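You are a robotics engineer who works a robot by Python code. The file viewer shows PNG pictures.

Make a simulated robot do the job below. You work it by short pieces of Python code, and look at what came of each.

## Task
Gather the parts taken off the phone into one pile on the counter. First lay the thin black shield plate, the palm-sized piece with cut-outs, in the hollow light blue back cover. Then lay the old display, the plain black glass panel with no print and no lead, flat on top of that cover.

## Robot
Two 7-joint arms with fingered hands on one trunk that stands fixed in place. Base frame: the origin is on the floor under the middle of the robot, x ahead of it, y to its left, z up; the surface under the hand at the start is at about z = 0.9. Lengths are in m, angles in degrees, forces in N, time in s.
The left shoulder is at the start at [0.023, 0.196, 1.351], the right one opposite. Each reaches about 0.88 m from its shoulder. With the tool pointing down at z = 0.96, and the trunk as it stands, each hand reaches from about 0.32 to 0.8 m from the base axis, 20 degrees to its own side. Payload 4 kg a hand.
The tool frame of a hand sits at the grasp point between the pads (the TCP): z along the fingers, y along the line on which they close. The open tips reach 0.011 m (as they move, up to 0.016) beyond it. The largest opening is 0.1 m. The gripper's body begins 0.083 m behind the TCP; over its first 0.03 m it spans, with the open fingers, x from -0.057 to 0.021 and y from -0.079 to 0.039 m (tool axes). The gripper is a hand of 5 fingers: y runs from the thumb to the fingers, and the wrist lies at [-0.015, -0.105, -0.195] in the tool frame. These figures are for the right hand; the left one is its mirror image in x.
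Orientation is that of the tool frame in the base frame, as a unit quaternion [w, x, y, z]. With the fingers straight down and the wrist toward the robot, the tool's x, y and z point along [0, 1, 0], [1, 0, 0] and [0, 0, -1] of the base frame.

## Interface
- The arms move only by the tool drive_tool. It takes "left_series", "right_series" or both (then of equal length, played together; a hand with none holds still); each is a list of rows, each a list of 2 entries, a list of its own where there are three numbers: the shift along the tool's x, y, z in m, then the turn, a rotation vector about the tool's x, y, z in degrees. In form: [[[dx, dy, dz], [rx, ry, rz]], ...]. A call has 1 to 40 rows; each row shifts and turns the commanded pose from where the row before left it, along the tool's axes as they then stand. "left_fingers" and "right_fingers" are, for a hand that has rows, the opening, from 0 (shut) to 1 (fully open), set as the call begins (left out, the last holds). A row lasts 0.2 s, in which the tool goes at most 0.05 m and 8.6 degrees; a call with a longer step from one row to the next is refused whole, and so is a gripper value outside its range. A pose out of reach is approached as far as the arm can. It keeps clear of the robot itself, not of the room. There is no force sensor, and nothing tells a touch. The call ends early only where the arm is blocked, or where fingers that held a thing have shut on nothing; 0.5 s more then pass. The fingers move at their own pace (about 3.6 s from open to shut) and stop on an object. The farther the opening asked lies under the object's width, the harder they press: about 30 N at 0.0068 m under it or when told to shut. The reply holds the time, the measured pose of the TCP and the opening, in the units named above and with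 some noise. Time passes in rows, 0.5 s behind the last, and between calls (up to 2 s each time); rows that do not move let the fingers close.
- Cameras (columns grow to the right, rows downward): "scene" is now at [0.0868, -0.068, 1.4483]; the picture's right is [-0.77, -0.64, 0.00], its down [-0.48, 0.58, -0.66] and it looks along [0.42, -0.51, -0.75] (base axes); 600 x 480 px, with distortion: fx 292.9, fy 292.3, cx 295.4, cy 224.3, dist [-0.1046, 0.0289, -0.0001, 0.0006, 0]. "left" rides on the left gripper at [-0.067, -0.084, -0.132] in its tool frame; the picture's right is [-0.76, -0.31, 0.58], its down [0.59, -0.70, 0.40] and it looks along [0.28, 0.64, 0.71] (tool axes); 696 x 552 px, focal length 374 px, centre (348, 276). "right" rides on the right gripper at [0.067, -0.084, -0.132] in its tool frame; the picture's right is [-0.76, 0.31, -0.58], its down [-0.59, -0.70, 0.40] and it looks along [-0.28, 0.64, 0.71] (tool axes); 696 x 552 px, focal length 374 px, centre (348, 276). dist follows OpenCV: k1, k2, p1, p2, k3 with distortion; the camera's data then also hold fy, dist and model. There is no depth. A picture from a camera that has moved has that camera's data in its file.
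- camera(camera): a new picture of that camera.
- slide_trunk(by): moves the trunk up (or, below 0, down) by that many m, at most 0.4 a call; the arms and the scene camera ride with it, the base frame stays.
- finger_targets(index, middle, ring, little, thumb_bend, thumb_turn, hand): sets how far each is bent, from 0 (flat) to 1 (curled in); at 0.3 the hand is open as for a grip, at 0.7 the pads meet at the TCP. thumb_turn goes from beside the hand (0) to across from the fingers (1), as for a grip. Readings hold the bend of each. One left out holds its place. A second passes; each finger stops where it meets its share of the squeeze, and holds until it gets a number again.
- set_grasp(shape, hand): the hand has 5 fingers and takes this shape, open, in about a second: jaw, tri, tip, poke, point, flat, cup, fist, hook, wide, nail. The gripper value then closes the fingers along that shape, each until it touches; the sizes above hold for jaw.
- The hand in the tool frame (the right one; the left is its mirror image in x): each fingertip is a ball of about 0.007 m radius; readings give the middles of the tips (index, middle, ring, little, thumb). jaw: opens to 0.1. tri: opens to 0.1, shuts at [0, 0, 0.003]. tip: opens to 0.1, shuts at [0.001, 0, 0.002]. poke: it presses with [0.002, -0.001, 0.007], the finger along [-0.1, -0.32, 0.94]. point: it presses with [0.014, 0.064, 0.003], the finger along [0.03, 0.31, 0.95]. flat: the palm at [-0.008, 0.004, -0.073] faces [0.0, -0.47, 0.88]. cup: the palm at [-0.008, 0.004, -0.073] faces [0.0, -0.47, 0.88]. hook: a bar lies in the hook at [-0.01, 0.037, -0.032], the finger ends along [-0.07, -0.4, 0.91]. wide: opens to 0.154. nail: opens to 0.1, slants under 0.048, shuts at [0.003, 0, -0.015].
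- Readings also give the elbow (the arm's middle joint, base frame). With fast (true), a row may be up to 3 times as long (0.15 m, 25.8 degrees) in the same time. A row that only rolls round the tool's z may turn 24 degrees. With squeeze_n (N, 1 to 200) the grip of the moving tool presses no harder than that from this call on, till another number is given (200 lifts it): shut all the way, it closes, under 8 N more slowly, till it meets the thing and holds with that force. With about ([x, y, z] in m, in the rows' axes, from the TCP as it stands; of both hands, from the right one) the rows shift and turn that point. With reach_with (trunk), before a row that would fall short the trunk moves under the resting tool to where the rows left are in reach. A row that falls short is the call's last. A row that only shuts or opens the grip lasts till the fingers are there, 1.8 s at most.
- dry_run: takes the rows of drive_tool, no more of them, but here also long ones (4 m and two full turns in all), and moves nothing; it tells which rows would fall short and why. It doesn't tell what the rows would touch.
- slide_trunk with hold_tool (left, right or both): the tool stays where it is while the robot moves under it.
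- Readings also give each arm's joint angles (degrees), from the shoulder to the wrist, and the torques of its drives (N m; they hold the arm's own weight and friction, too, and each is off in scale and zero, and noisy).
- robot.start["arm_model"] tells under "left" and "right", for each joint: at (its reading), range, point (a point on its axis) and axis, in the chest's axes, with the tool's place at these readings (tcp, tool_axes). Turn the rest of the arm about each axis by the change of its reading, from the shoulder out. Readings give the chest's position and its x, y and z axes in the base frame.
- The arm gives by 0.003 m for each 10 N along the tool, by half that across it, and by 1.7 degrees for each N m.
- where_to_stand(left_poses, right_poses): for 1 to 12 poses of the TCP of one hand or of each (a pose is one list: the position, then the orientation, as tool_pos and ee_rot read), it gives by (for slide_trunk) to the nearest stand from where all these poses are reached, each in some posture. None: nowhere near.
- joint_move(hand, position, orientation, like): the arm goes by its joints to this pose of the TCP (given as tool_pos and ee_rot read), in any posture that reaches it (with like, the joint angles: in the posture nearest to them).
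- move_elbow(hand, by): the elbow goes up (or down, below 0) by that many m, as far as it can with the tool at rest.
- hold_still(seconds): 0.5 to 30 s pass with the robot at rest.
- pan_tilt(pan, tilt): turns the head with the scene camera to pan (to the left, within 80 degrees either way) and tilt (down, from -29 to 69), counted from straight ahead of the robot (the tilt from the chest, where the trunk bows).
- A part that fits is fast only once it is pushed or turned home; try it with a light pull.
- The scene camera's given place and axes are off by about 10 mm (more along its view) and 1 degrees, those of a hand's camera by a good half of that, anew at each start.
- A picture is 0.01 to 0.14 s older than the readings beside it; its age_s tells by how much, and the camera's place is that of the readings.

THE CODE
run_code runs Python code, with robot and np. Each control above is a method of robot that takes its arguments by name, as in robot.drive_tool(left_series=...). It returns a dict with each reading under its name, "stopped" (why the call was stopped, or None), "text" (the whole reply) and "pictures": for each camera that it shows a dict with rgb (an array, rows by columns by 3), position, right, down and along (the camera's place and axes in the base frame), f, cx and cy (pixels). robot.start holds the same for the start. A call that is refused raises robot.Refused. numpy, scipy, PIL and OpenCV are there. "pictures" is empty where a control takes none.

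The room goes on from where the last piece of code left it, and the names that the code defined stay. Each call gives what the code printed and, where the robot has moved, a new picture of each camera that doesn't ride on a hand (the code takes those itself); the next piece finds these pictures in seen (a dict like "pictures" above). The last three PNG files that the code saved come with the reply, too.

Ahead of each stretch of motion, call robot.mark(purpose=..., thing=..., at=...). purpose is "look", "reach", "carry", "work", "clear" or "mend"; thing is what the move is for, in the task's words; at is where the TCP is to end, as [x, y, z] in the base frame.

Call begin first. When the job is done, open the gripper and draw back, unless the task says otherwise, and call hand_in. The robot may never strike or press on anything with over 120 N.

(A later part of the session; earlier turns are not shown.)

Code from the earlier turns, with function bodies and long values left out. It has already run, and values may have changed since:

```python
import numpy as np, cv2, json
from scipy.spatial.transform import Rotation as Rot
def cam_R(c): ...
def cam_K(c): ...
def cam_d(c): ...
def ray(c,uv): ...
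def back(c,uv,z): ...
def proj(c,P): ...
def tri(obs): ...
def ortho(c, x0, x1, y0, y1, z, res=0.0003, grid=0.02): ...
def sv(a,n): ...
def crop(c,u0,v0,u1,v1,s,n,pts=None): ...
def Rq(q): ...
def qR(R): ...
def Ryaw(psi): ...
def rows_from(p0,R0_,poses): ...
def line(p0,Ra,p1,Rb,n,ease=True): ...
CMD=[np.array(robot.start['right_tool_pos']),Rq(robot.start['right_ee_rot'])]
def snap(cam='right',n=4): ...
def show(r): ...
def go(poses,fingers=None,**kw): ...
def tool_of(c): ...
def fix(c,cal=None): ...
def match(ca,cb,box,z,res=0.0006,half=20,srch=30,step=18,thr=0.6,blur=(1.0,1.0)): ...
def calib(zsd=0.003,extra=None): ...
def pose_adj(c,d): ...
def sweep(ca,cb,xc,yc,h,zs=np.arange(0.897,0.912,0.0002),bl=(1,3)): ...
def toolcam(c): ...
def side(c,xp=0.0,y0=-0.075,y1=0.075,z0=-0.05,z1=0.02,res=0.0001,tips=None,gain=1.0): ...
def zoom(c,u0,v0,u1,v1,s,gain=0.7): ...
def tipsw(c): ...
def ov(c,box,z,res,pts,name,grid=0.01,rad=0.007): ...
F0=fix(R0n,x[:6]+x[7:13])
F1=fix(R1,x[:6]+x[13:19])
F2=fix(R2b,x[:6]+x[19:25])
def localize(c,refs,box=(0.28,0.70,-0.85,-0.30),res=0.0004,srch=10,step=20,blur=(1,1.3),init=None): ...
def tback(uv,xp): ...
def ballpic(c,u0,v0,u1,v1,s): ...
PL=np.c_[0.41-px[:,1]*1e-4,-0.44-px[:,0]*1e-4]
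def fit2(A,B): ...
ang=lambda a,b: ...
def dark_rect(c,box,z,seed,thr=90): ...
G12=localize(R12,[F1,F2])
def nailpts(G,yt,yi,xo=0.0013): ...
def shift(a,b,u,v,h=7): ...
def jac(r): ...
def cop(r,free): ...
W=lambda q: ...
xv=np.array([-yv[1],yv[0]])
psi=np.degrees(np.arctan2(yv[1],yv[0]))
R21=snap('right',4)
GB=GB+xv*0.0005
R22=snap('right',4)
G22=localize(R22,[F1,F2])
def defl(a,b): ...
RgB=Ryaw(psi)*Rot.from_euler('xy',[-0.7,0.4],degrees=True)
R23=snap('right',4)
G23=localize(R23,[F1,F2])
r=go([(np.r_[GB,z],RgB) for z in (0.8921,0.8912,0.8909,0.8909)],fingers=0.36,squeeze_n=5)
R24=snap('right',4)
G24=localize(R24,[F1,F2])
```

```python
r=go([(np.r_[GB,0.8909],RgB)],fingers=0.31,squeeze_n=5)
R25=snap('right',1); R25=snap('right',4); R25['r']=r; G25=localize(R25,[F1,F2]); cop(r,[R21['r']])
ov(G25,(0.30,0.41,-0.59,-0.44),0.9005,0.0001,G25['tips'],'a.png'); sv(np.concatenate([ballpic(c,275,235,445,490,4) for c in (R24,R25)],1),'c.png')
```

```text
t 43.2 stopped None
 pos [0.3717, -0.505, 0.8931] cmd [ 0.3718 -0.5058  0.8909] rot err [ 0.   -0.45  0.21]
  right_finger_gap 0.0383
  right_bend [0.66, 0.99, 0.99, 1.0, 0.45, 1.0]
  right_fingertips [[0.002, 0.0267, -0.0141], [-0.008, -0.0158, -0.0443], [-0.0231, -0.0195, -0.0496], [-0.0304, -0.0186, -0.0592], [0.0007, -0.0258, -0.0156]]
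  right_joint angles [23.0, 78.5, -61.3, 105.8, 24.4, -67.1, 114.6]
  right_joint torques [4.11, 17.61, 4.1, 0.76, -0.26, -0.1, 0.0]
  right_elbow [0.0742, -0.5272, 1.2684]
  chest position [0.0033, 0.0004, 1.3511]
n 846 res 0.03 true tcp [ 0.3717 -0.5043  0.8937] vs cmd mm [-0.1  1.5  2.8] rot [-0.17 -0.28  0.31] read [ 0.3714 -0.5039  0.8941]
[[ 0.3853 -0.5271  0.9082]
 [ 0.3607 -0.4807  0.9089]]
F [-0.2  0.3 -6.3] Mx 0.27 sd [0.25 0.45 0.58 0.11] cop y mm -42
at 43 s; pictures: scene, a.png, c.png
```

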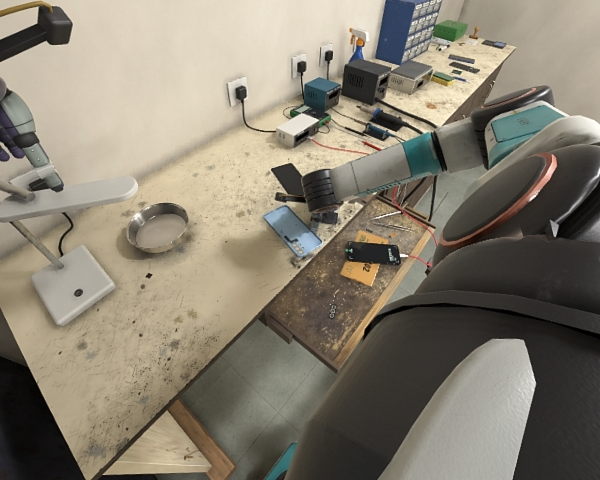

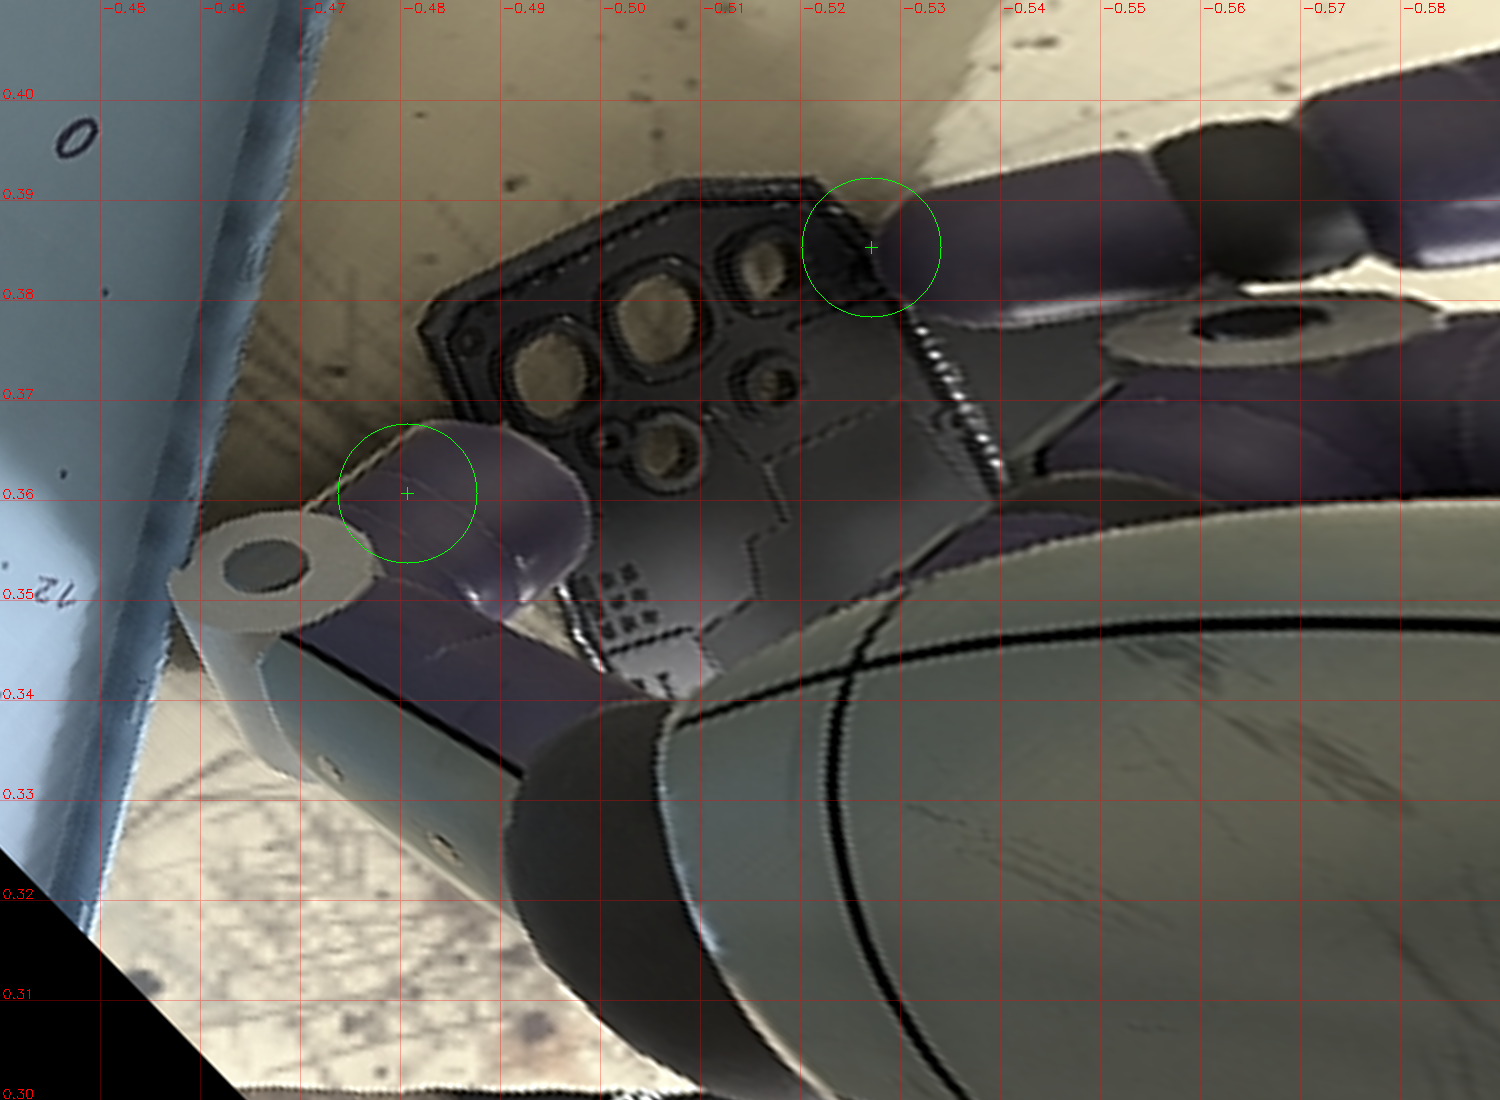

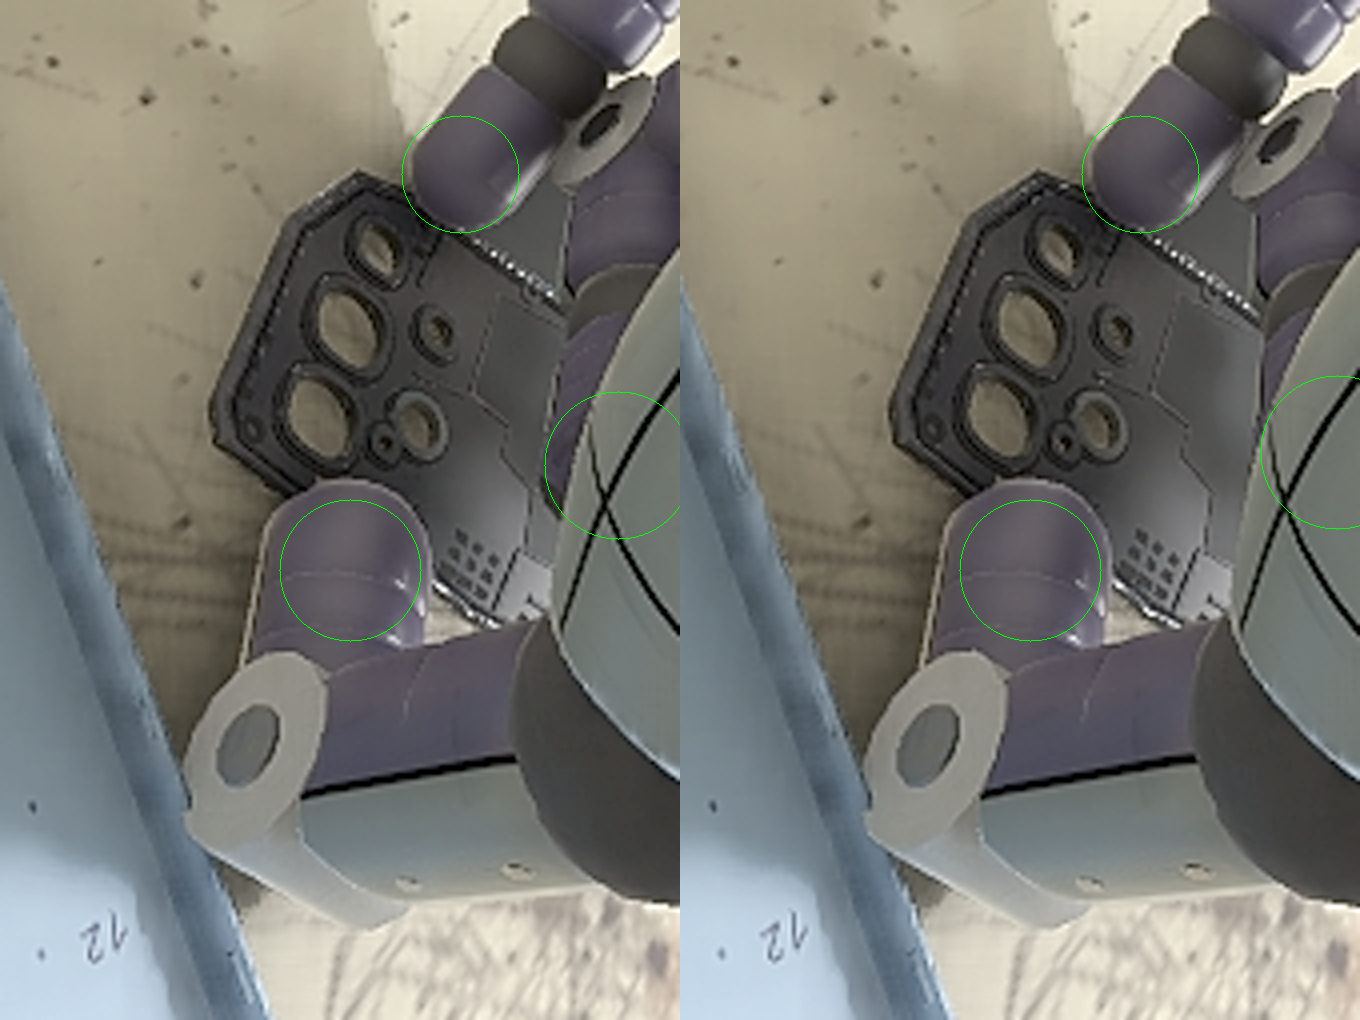

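```python
robot.mark(purpose='carry',thing='shield plate',at=[0.405,-0.41,0.896])
r=go([(np.r_[GB,z],RgB) for z in (0.8935,0.8965,0.900,0.905,0.910,0.913)])
R26=snap('right',1); R26=snap('right',4); R26['r']=r; G26=localize(R26,[F1,F2])
sv(R26['rgb'],'a.png'); sv(np.concatenate([ballpic(c,275,235,445,490,4) for c in (R25,R26)],1),'c.png')
```

```text
t 44.7 stopped None
 pos [0.3722, -0.5052, 0.9128] cmd [ 0.3718 -0.5058  0.913 ] rot err [-0.02 -0.34  0.22]
  right_finger_gap 0.0376
  right_bend [0.66, 1.0, 1.0, 1.0, 0.45, 1.0]
  right_fingertips [[0.002, 0.0267, -0.0141], [-0.0076, -0.0161, -0.0464], [-0.0227, -0.0194, -0.0534], [-0.0316, -0.0171, -0.0609], [0.0023, -0.0258, -0.0143]]
  right_joint angles [23.7, 80.5, -60.3, 108.3, 26.3, -68.6, 113.7]
  right_joint torques [5.88, 20.13, 6.14, 1.24, -0.65, -0.28, -0.03]
  right_elbow [0.0713, -0.5281, 1.2789]
  chest position [0.0038, -0.0002, 1.3511]
n 883 res 0.03 true tcp [ 0.3727 -0.5048  0.9129] vs cmd mm [ 0.9  1.  -0.1] rot [-0.18 -0.34  0.43] read [ 0.3727 -0.5055  0.9127]
[[ 0.3862 -0.5276  0.9274]
 [ 0.3632 -0.4804  0.9268]]
at 45 s; pictures: scene, a.png, c.png
```

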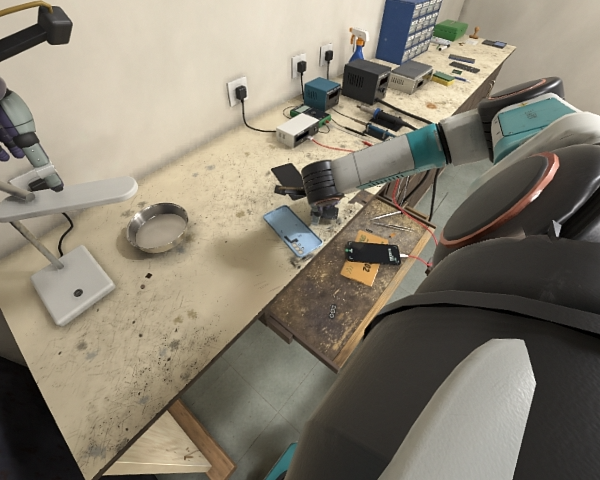

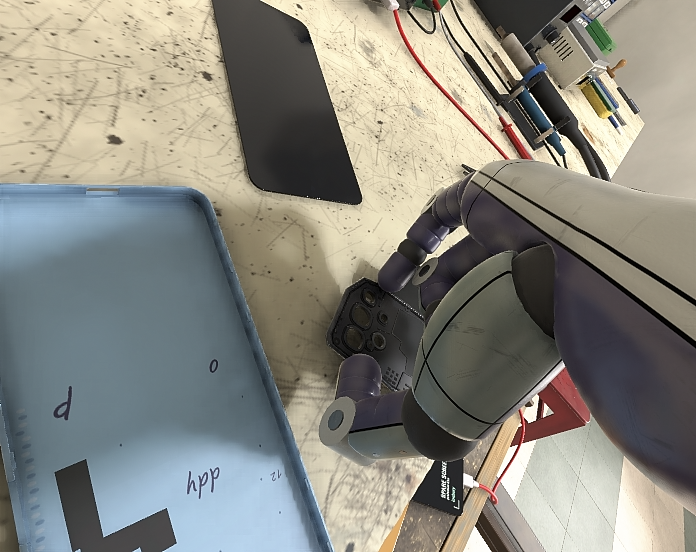

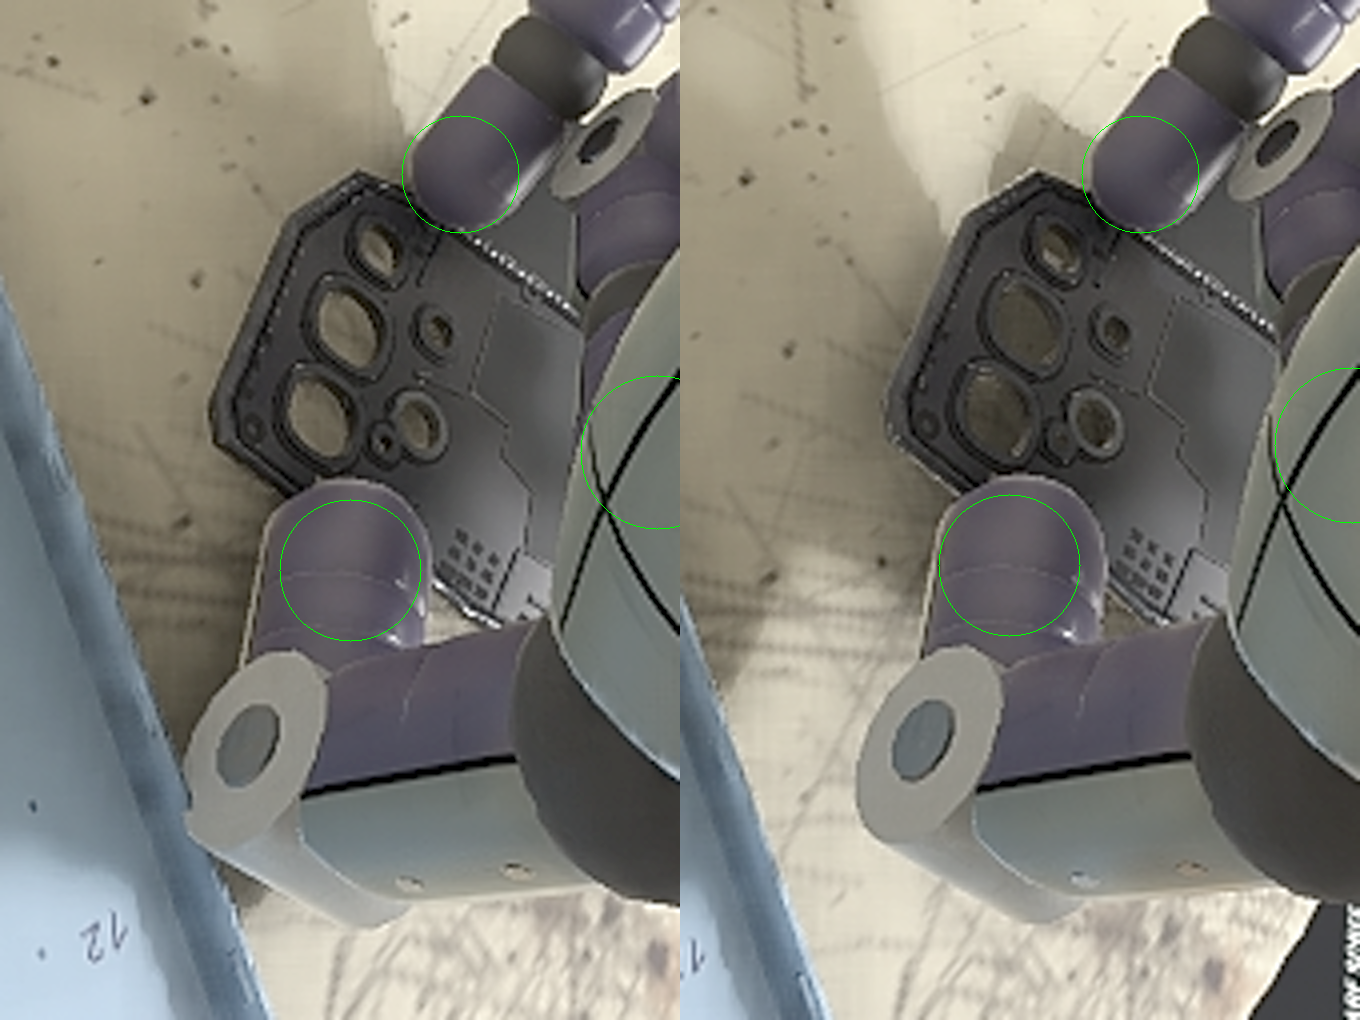

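```python
def orthoR(c,ce,yaw,a0,a1,b0,b1,z,res=0.00015,grid=0.01,pts=None,gain=1.0):
    # up = along yaw (a), right = -b
    A=np.array([np.cos(np.radians(yaw)),np.sin(np.radians(yaw))]); B=np.array([-A[1],A[0]])
    Bg,Ag=np.meshgrid(np.arange(b1,b0,-res),np.arange(a1,a0,-res)); P=np.array(ce)+Ag.reshape(-1,1)*A+Bg.reshape(-1,1)*B
    uv=proj(c,np.c_[P,np.full(len(P),z)]).astype(np.float32)
    o=cv2.remap(np.ascontiguousarray(c['rgb']),uv[:,0].reshape(Ag.shape),uv[:,1].reshape(Ag.shape),cv2.INTER_CUBIC)
    if gain!=1: o=(255*(o/255.)**gain).astype(np.uint8)
    if grid:
        g=o.copy()
        for a in np.arange(np.ceil(a0/grid)*grid,a1,grid):
            v=int(round((a1-a)/res)); cv2.line(g,(0,v),(o.shape[1],v),(255,0,0),1); [cv2.putText(k,'%d'%round(a*1e3),(2,v-2),0,0.45,(255,0,0),1) for k in (o,g)]
        for b in np.arange(np.ceil(b0/grid)*grid,b1,grid):
            u=int(round((b1-b)/res)); cv2.line(g,(u,0),(u,o.shape[0]),(255,0,0),1); [cv2.putText(k,'%d'%round(b*1e3),(u+2,12),0,0.45,(255,0,0),1) for k in (o,g)]
        o=cv2.addWeighted(o,0.75,g,0.25,0)
    if pts is not None:
        q=np.array([[(b1-(p[:2]-ce)@B)/res,(a1-(p[:2]-ce)@A)/res] for p in pts]).round().astype(np.int32); cv2.polylines(o,[q],True,(0,255,0),1)
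    return o
CC=np.array([0.3905,-0.4265]); CY=-13.7
sv(orthoR(G26,CC,CY,-0.09,0.09,-0.05,0.05,0.908,gain=0.8),'a.png')
sv(orthoR(F0,CC-[0.003,0.0013],CY,-0.09,0.09,-0.05,0.05,0.908),'b.png')
# plate outline at the grasp -> tool frame
def regplate(c,init):
    box=(0.30,0.41,-0.59,-0.44); A=cv2.cvtColor(ortho(G12,*box,0.9012,0.0002,0),cv2.COLOR_RGB2GRAY)
    return A
q12=np.array([(357,308),(380,274),(628,189),(762,205),(825,280),(862,352),(1130,245),(1245,543),(1130,615),(978,672),(1000,764),(975,792),(660,912)],float)
T=fit2(W([(480,367),(591,323),(701,288),(584,457),(694,406),(357,308)]),W([(549,377),(657,317),(760,266),(666,451),(770,384),(417,328)]))
T2=fit2(PL[[0,1,2,3,16,17]],W([(357,308),(380,274),(628,189),(762,205),(470,630),(455,570)]))
OUT=np.r_[T(W(q12)),T(T2(PL[13:]))]
PT=G25['tR'].inv().apply(np.c_[OUT,np.full(len(OUT),0.9005)]-G25['tp']); print(np.round(PT*1e3,1))
sv(orthoR(G25,G25['tp'][:2],psi,-0.04,0.07,-0.065,0.035,0.9008,res=0.0001,pts=OUT,gain=0.7),'c.png')
```

```text
rot 7.327445933605696 res mm [[0.32, -0.15], [0.1, 0.2], [-0.13, 0.04], [0.12, 0.09], [-0.12, 0.23], [-0.3, -0.4]]
rot 7.4901439271635395 res mm [[-0.1, -0.22], [-0.31, -0.73], [-0.33, 0.27], [-0.04, 0.59], [-0.04, 0.09], [0.83, 0.0]]
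[[ 14.6 -17.4  -7. ]
 [ 17.1 -14.2  -7. ]
 [ 16.9  12.1  -6.6]
 [ 11.   24.2  -6.4]
 [  1.9  27.7  -6.4]
 [ -6.1  28.8  -6.4]
 [ -4.8  57.6  -5.9]
 [-36.8  58.7  -6. ]
 [-39.8  45.5  -6.2]
 [-40.2  29.3  -6.4]
 [-49.6  28.3  -6.5]
 [-51.4  25.   -6.5]
 [-52.4  -8.7  -7. ]
 [-53.9  -9.2  -7. ]
 [-52.6 -13.1  -7.1]
 [-47.  -15.5  -7.1]
 [-19.5 -17.4  -7.1]
 [-12.6 -16.5  -7.1]
 [ -2.5 -18.5  -7.1]]
at 45 s; pictures: a.png, b.png, c.png
```

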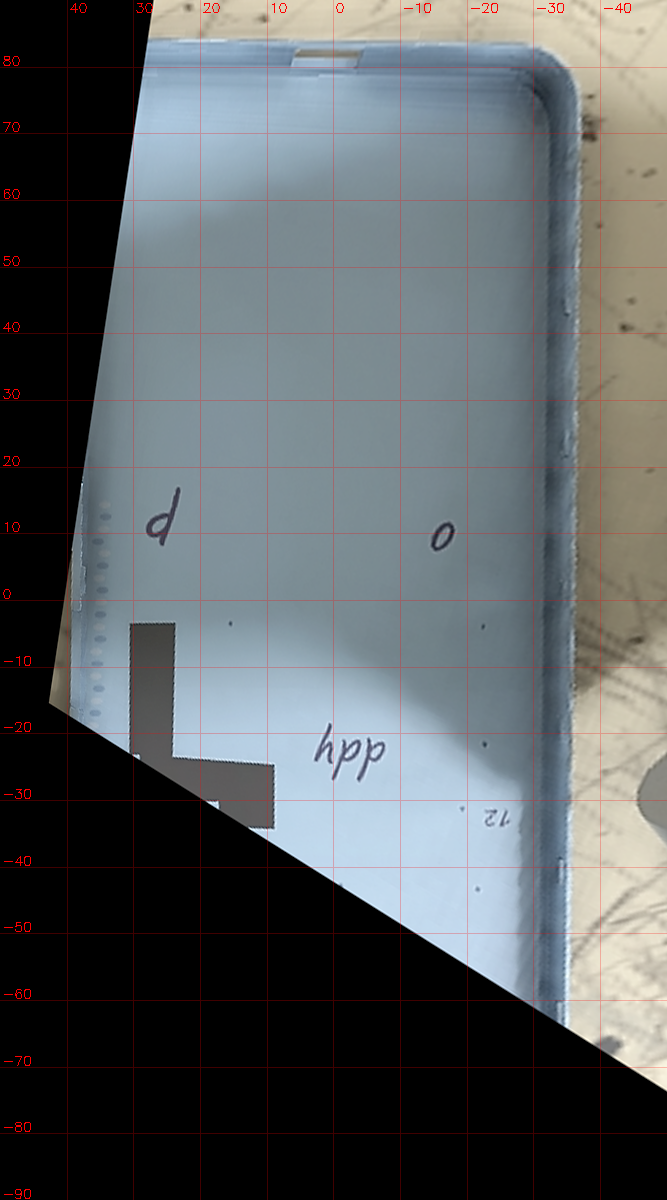

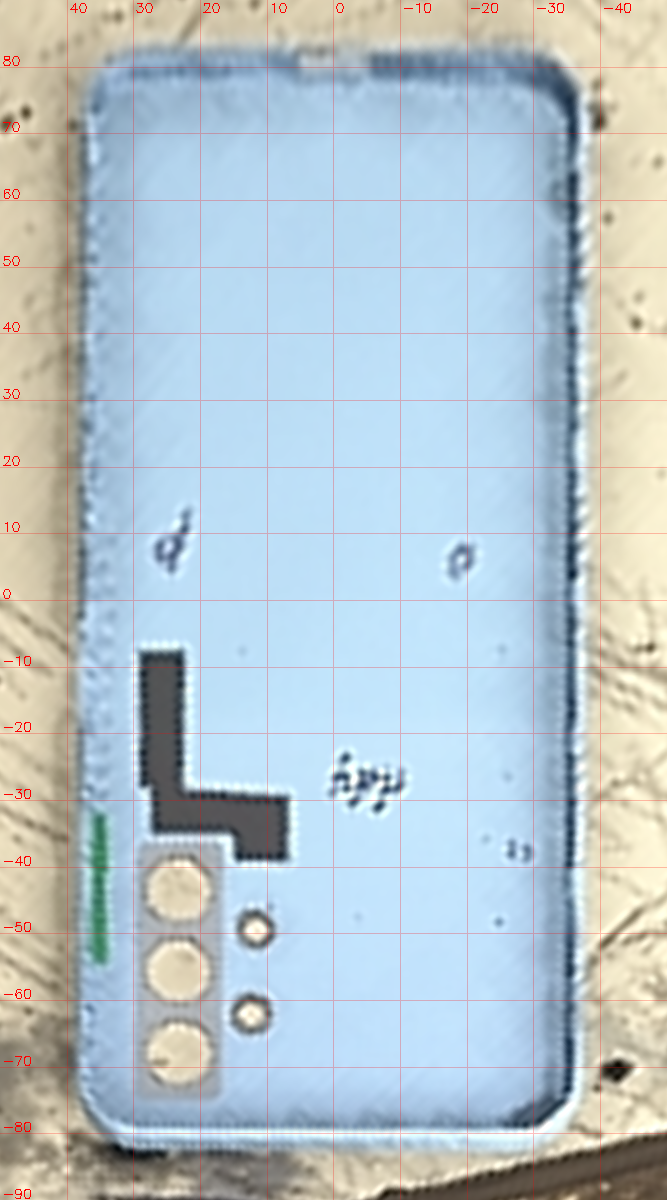

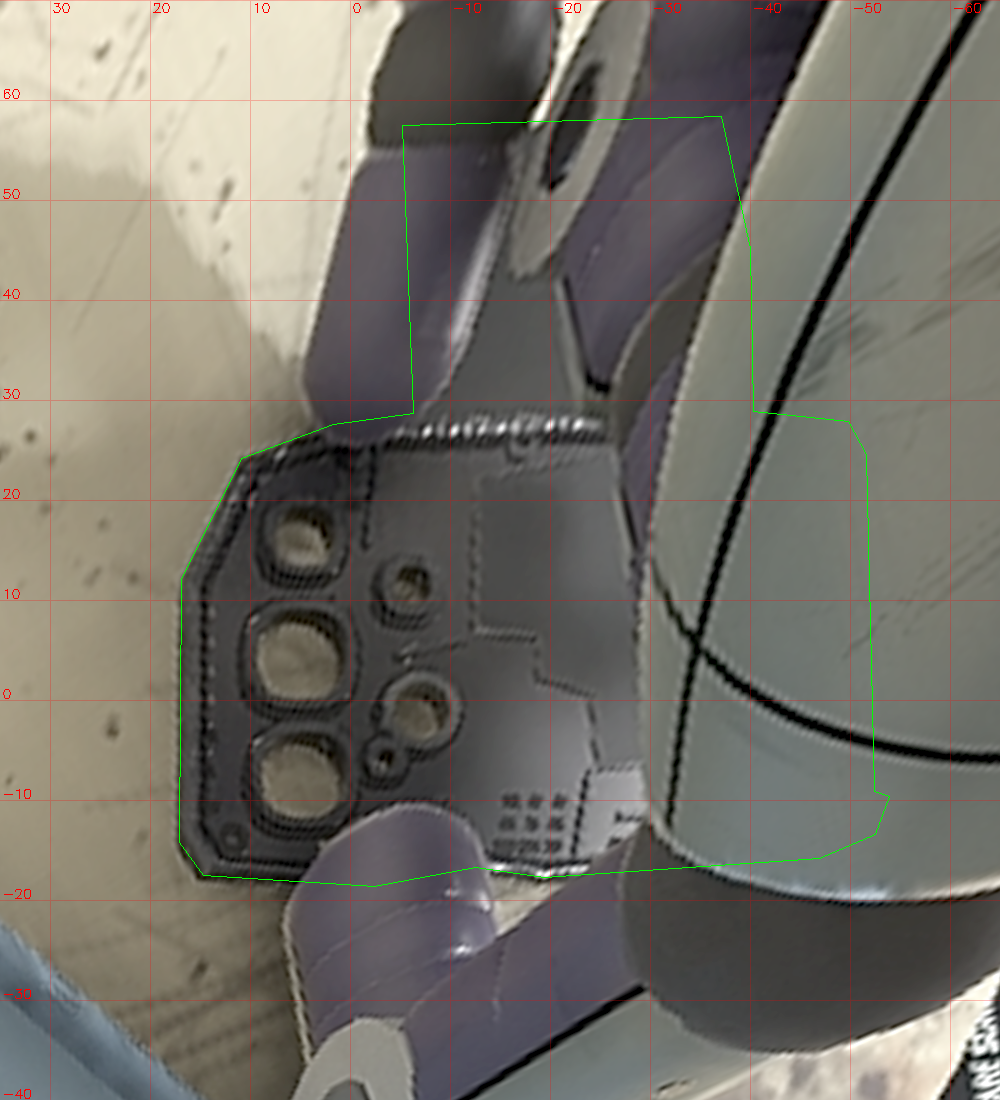

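```python
CC=np.array([0.3926,-0.4255]); CY=-14.5
CA=np.array([np.cos(np.radians(CY)),np.sin(np.radians(CY))]); CB=np.array([-CA[1],CA[0]])
TP=CC+CA*0.014+CB*0.0177; RP=Ryaw(-15)*Rot.from_euler('xy',[-0.7,0.3],degrees=True)
robot.mark(purpose='carry',thing='shield plate',at=[TP[0],TP[1],0.895])
ps=line(CMD[0],CMD[1],np.r_[TP-[0.0005,0.0008],0.908],RP,10)
zs=[0.915,0.917,0.918,0.918,0.918,0.917,0.916,0.914,0.911,0.908]
r=go([(np.r_[p[:2],z],R) for (p,R),z in zip(ps,zs)])
R27=snap('right',1); R27=snap('right',4); R27['r']=r; G27=localize(R27,[F0,G26],box=(0.28,0.75,-0.75,-0.1),res=0.0005,blur=(0.9,1.6))
PW=G27['tp']+G27['tR'].apply(PT); print(np.round(np.c_[(PW[:,:2]-CC)@CA,(PW[:,:2]-CC)@CB,PW[:,2]-0.9]*1e3,1))
sv(orthoR(G27,CC,CY,-0.09,0.09,-0.05,0.05,0.908,gain=0.8,pts=PW),'a.png'); sv(R27['rgb'],'b.png'); sv(np.concatenate([ballpic(c,275,235,445,490,4) for c in (R26,R27)],1),'c.png')
```

```text
t 47.2 stopped None
 pos [0.4103, -0.414, 0.907] cmd [ 0.4101 -0.4127  0.908 ] rot err [ 0.24 -0.08  0.11]
  right_finger_gap 0.0376
  right_bend [0.66, 1.0, 1.0, 1.0, 0.45, 1.0]
  right_fingertips [[0.0033, 0.0261, -0.0134], [-0.0076, -0.0161, -0.0464], [-0.0236, -0.0195, -0.0532], [-0.0316, -0.0171, -0.0609], [0.0012, -0.0259, -0.0127]]
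  right_joint angles [24.3, 79.9, -62.4, 110.7, 20.2, -41.8, 79.9]
  right_joint torques [6.14, 19.35, 6.44, 1.39, -0.42, 0.22, 0.0]
  right_elbow [0.0712, -0.529, 1.2782]
  chest position [0.0038, -0.0002, 1.3511]
n 530 res 0.1 true tcp [ 0.4097 -0.4123  0.9073] vs cmd mm [-0.4  0.3 -0.7] rot [ 0.08 -0.1   0.25] read [ 0.4104 -0.4109  0.9071]
[[ 0.4356 -0.416   0.921 ]
 [ 0.3849 -0.4044  0.9197]]
[[ -4.1  31.8  14.1]
 [ -0.8  34.3  14.1]
 [ 25.5  33.8  14. ]
 [ 37.5  27.7  14. ]
 [ 40.9  18.5  13.9]
 [ 41.9  10.5  13.9]
 [ 70.7  11.4  13.8]
 [ 71.4 -20.5  13.7]
 [ 58.1 -23.4  13.8]
 [ 41.9 -23.5  13.9]
 [ 40.8 -32.9  13.8]
 [ 37.5 -34.7  13.9]
 [  3.8 -35.3  14. ]
 [  3.2 -36.8  14. ]
 [ -0.6 -35.4  14. ]
 [ -2.9 -29.8  14. ]
 [ -4.5  -2.3  14.1]
 [ -3.5   4.6  14.1]
 [ -5.4  14.8  14.1]]
at 47 s; pictures: scene, a.png, b.png, c.png
```

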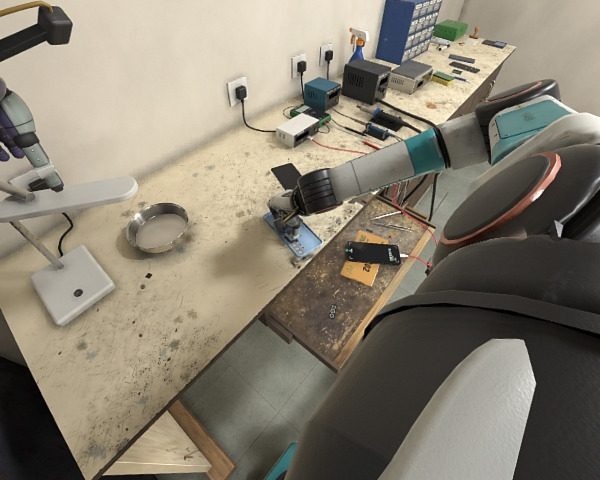

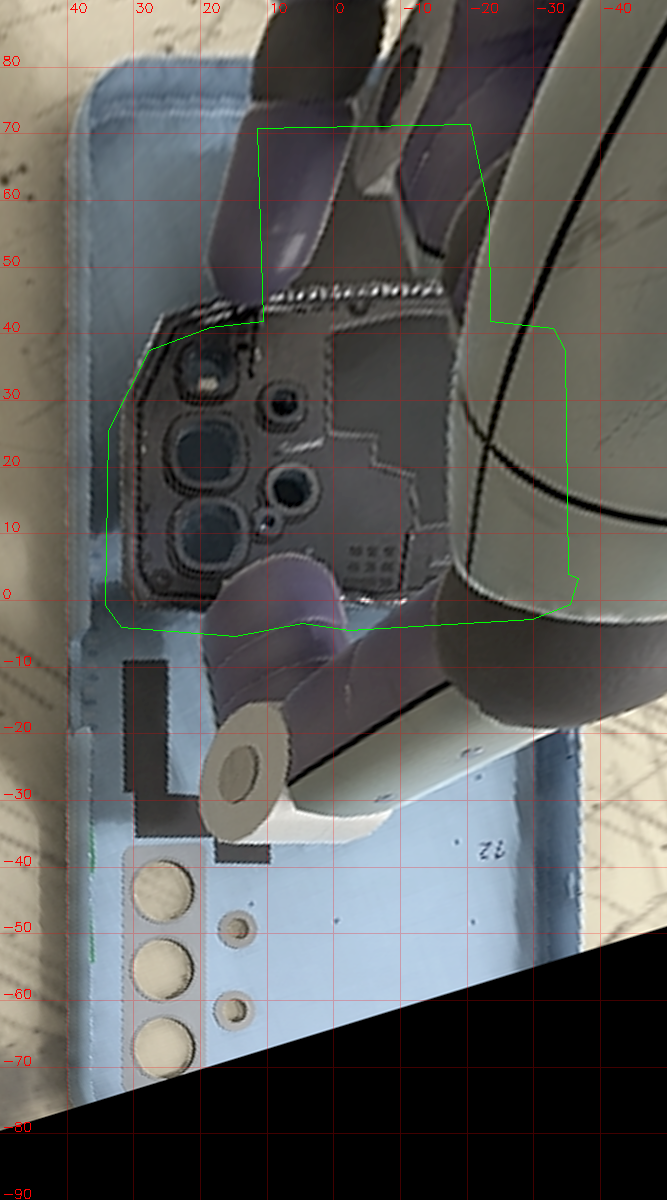

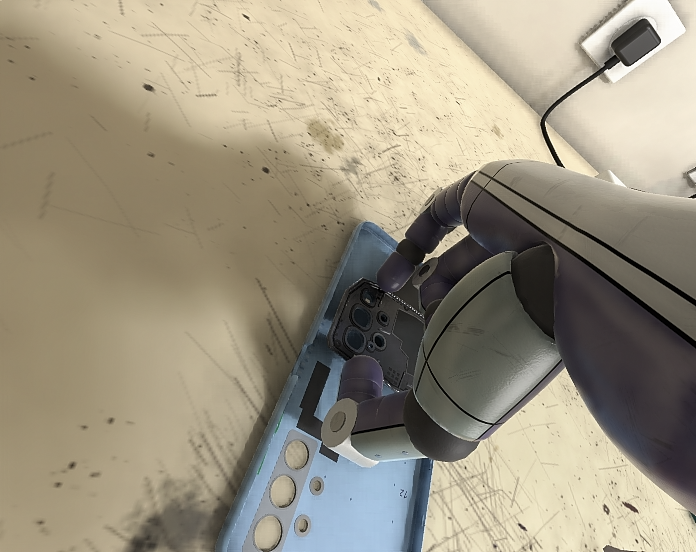

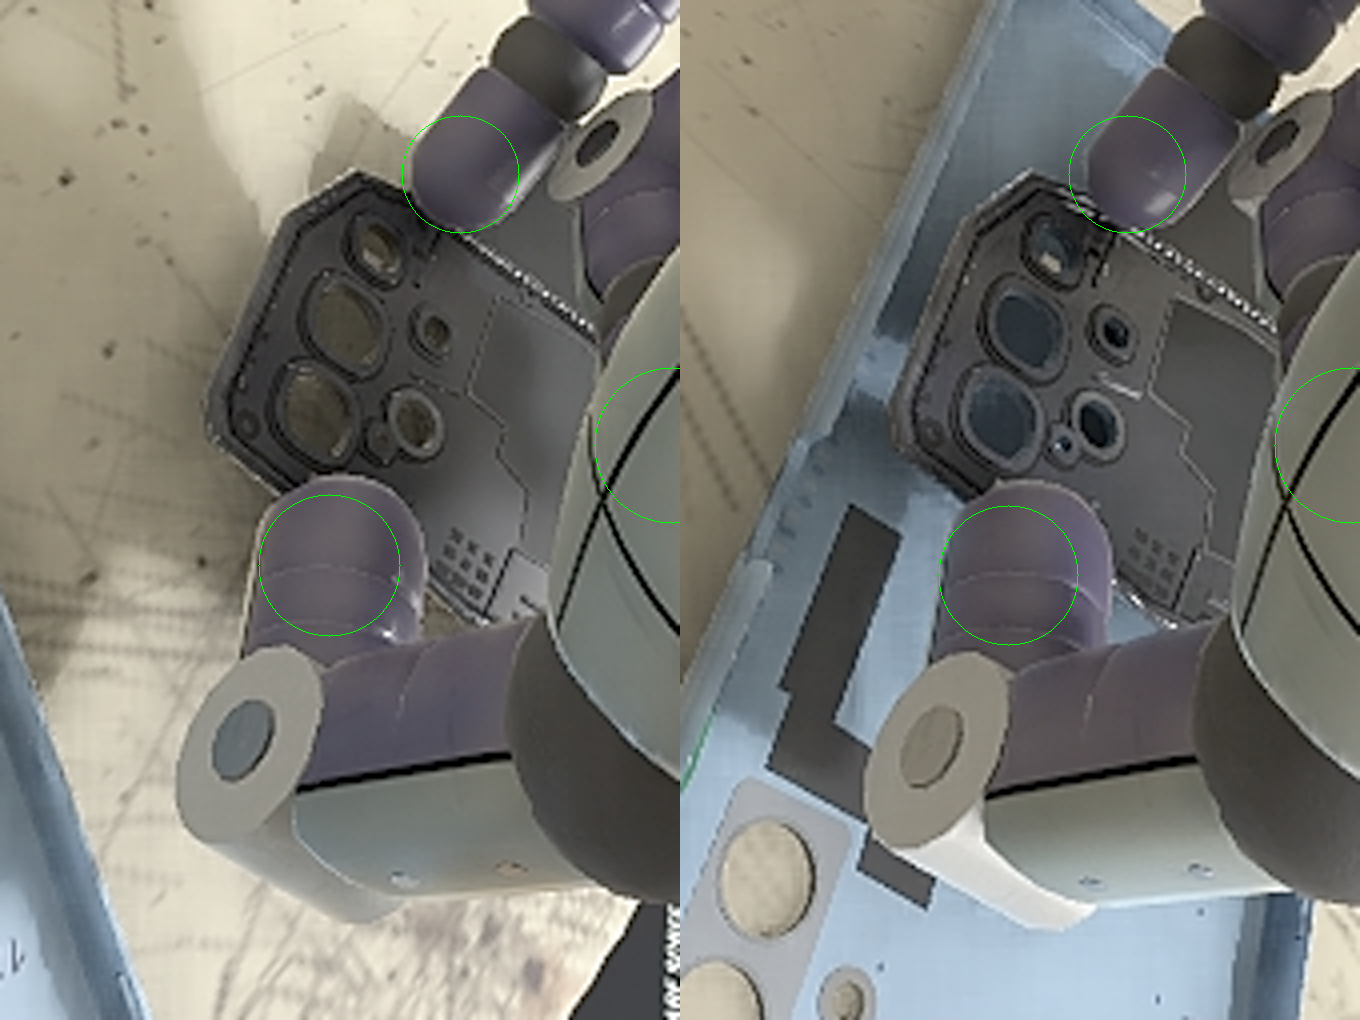

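```python
P1=CMD[0][:2]+CB*0.0004
r=go([(np.r_[P1,z],RP) for z in (0.9055,0.9015,0.8982,0.8962,0.8955)])
R28=snap('right',1); R28=snap('right',4); R28['r']=r; G28=localize(R28,[G27,G26],box=(0.28,0.75,-0.75,-0.1),res=0.0005,blur=(1,1)); cop(r,[R27['r']])
PW=G28['tp']+G28['tR'].apply(PT); print(np.round(np.c_[(PW[:,:2]-CC)@CA,(PW[:,:2]-CC)@CB,PW[:,2]-0.9]*1e3,1)[[1,2,7,11,12]])
sv(orthoR(G28,CC,CY,-0.09,0.09,-0.05,0.05,0.902,gain=0.8,pts=PW),'a.png'); sv(np.concatenate([ballpic(c,275,235,445,490,4) for c in (R27,R28)],1),'c.png')
```

```text
t 48.5 stopped None
 pos [0.411, -0.4129, 0.8949] cmd [ 0.4102 -0.4123  0.8955] rot err [ 0.08 -0.06  0.11]
  right_finger_gap 0.0377
  right_bend [0.66, 1.0, 1.0, 1.0, 0.45, 1.0]
  right_fingertips [[0.0033, 0.0261, -0.0134], [-0.0076, -0.0161, -0.0464], [-0.0236, -0.0195, -0.0532], [-0.0316, -0.0171, -0.0609], [0.0012, -0.0259, -0.0127]]
  right_joint angles [23.4, 78.6, -62.6, 109.1, 18.5, -41.2, 80.8]
  right_joint torques [5.63, 18.0, 6.11, 1.5, -0.57, 0.12, 0.01]
  right_elbow [0.074, -0.528, 1.2687]
  chest position [0.0038, -0.0002, 1.3511]
n 583 res 0.04 true tcp [ 0.4098 -0.412   0.8952] vs cmd mm [-0.4  0.2 -0.3] rot [-0.   -0.03  0.34] read [ 0.4111 -0.4101  0.895 ]
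[[ 0.4357 -0.4158  0.909 ]
 [ 0.385  -0.4041  0.9076]]
F [ 0.2  1.2 -0.9] Mx 0.49 sd [0.23 0.73 0.75 0.14] cop y mm -549
[[ -0.7  34.6   2.1]
 [ 25.5  34.1   2. ]
 [ 71.4 -20.3   1.8]
 [ 37.5 -34.5   1.8]
 [  3.8 -35.    1.9]]
at 48 s; pictures: scene, a.png, c.png
```

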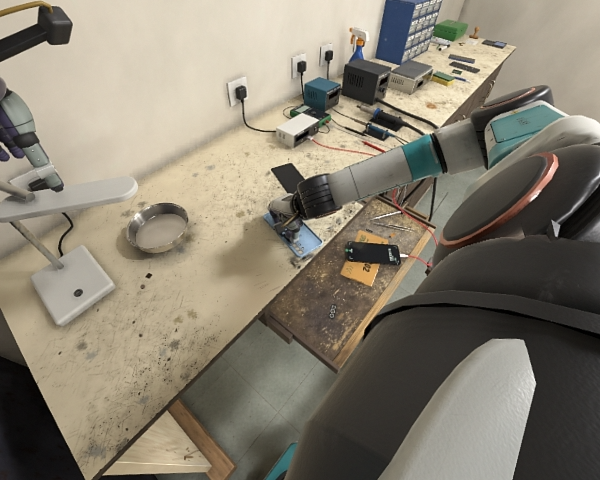

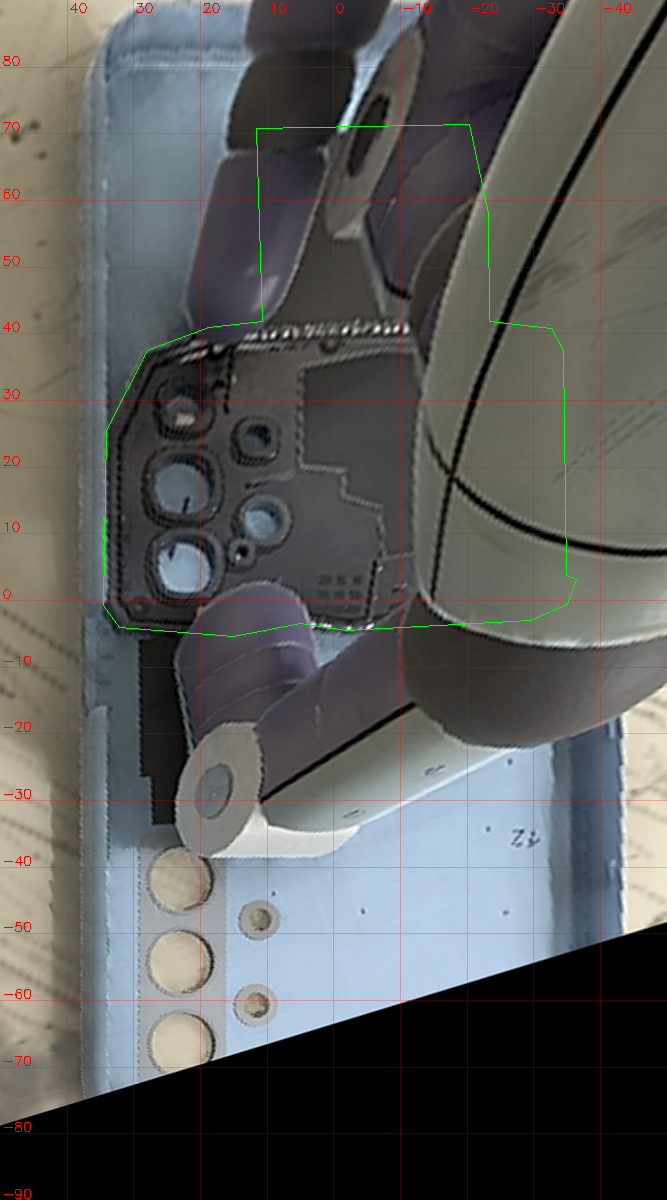

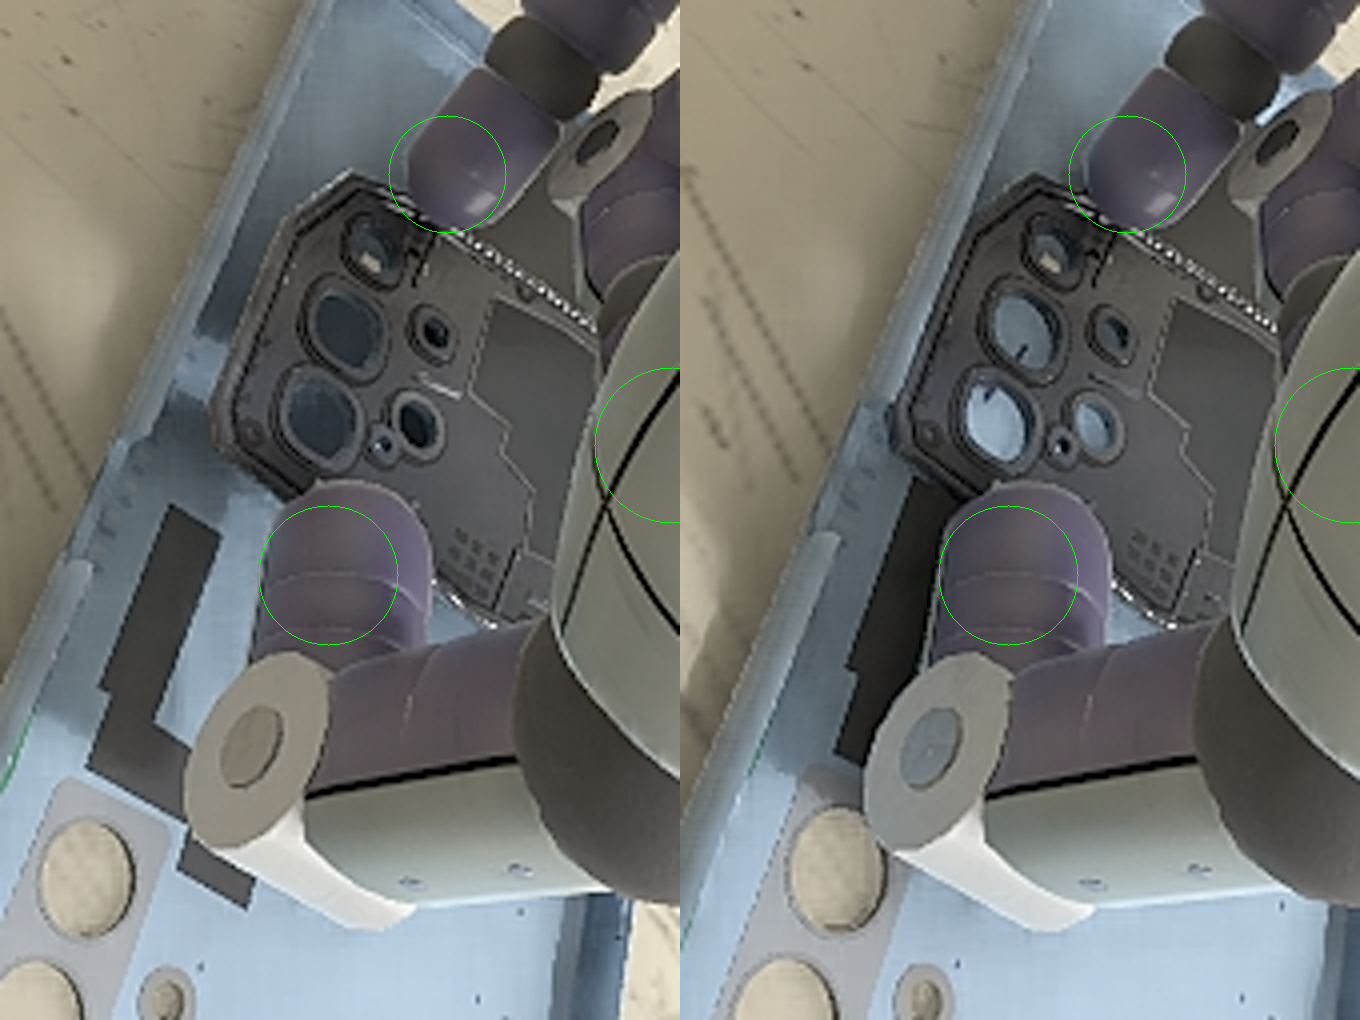

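```python
robot.mark(purpose='clear',thing='shield plate',at=[P1[0],P1[1],0.898])
r=go([(np.r_[P1,z],RP) for z in (0.8960,0.8975)],fingers=0.46,squeeze_n=8)
R29=snap('right',1); R29=snap('right',4); R29['r']=r; G29=localize(R29,[G27,G26],box=(0.28,0.75,-0.75,-0.1),res=0.0005,blur=(1,1))
sv(orthoR(G29,CC,CY,-0.09,0.09,-0.05,0.05,0.902,gain=0.8,pts=PW),'a.png'); sv(np.concatenate([ballpic(c,275,235,445,490,4) for c in (R28,R29)],1),'c.png')
DC=np.array([0.5187,-0.575]); DY=-23.8
print(robot.dry_run(right_series=rows_from(*CMD,[(np.r_[P1,0.93],RP),(np.r_[(P1+DC)/2,0.95],Ryaw(-65)),(np.r_[DC,0.92],Ryaw(DY-90)),(np.r_[DC,0.90],Ryaw(DY-90)),(np.r_[DC,0.935],Ryaw(DY-90)),(np.r_[CC,0.935],Ryaw(CY-92)),(np.r_[CC,0.91],Ryaw(CY-92))]))['text'])
```

```text
t 50.1 stopped None
 pos [0.4102, -0.4113, 0.8967] cmd [ 0.4102 -0.4123  0.8975] rot err [ 0.24 -0.08  0.11]
  right_finger_gap 0.0464
  right_bend [0.61, 1.0, 1.0, 1.0, 0.41, 1.0]
  right_fingertips [[0.0026, 0.0299, -0.0143], [-0.0076, -0.0161, -0.0464], [-0.0236, -0.0195, -0.0532], [-0.0316, -0.0171, -0.0609], [0.0002, -0.0316, -0.0119]]
  right_joint angles [23.6, 78.7, -62.5, 109.3, 18.9, -41.4, 80.5]
  right_joint torques [6.07, 19.46, 6.33, 1.4, -0.41, 0.19, -0.03]
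  right_elbow [0.0745, -0.5296, 1.2695]
  chest position [0.0038, -0.0002, 1.3511]
n 420 res 0.05 true tcp [ 0.4099 -0.4117  0.8969] vs cmd mm [-0.3  0.6 -0.6] rot [ 0.08 -0.08  0.34] read [ 0.4108 -0.4117  0.8979]
[[ 0.4393 -0.4171  0.9115]
 [ 0.3793 -0.4031  0.9084]]
every row is in reach
right fingertips at the last pose, as now bent (base frame): [[0.386, -0.455, 0.923], [0.389, -0.408, 0.955], [0.376, -0.401, 0.962], [0.367, -0.4, 0.97], [0.401, -0.396, 0.921]]
at 50 s; pictures: scene, a.png, c.png
```

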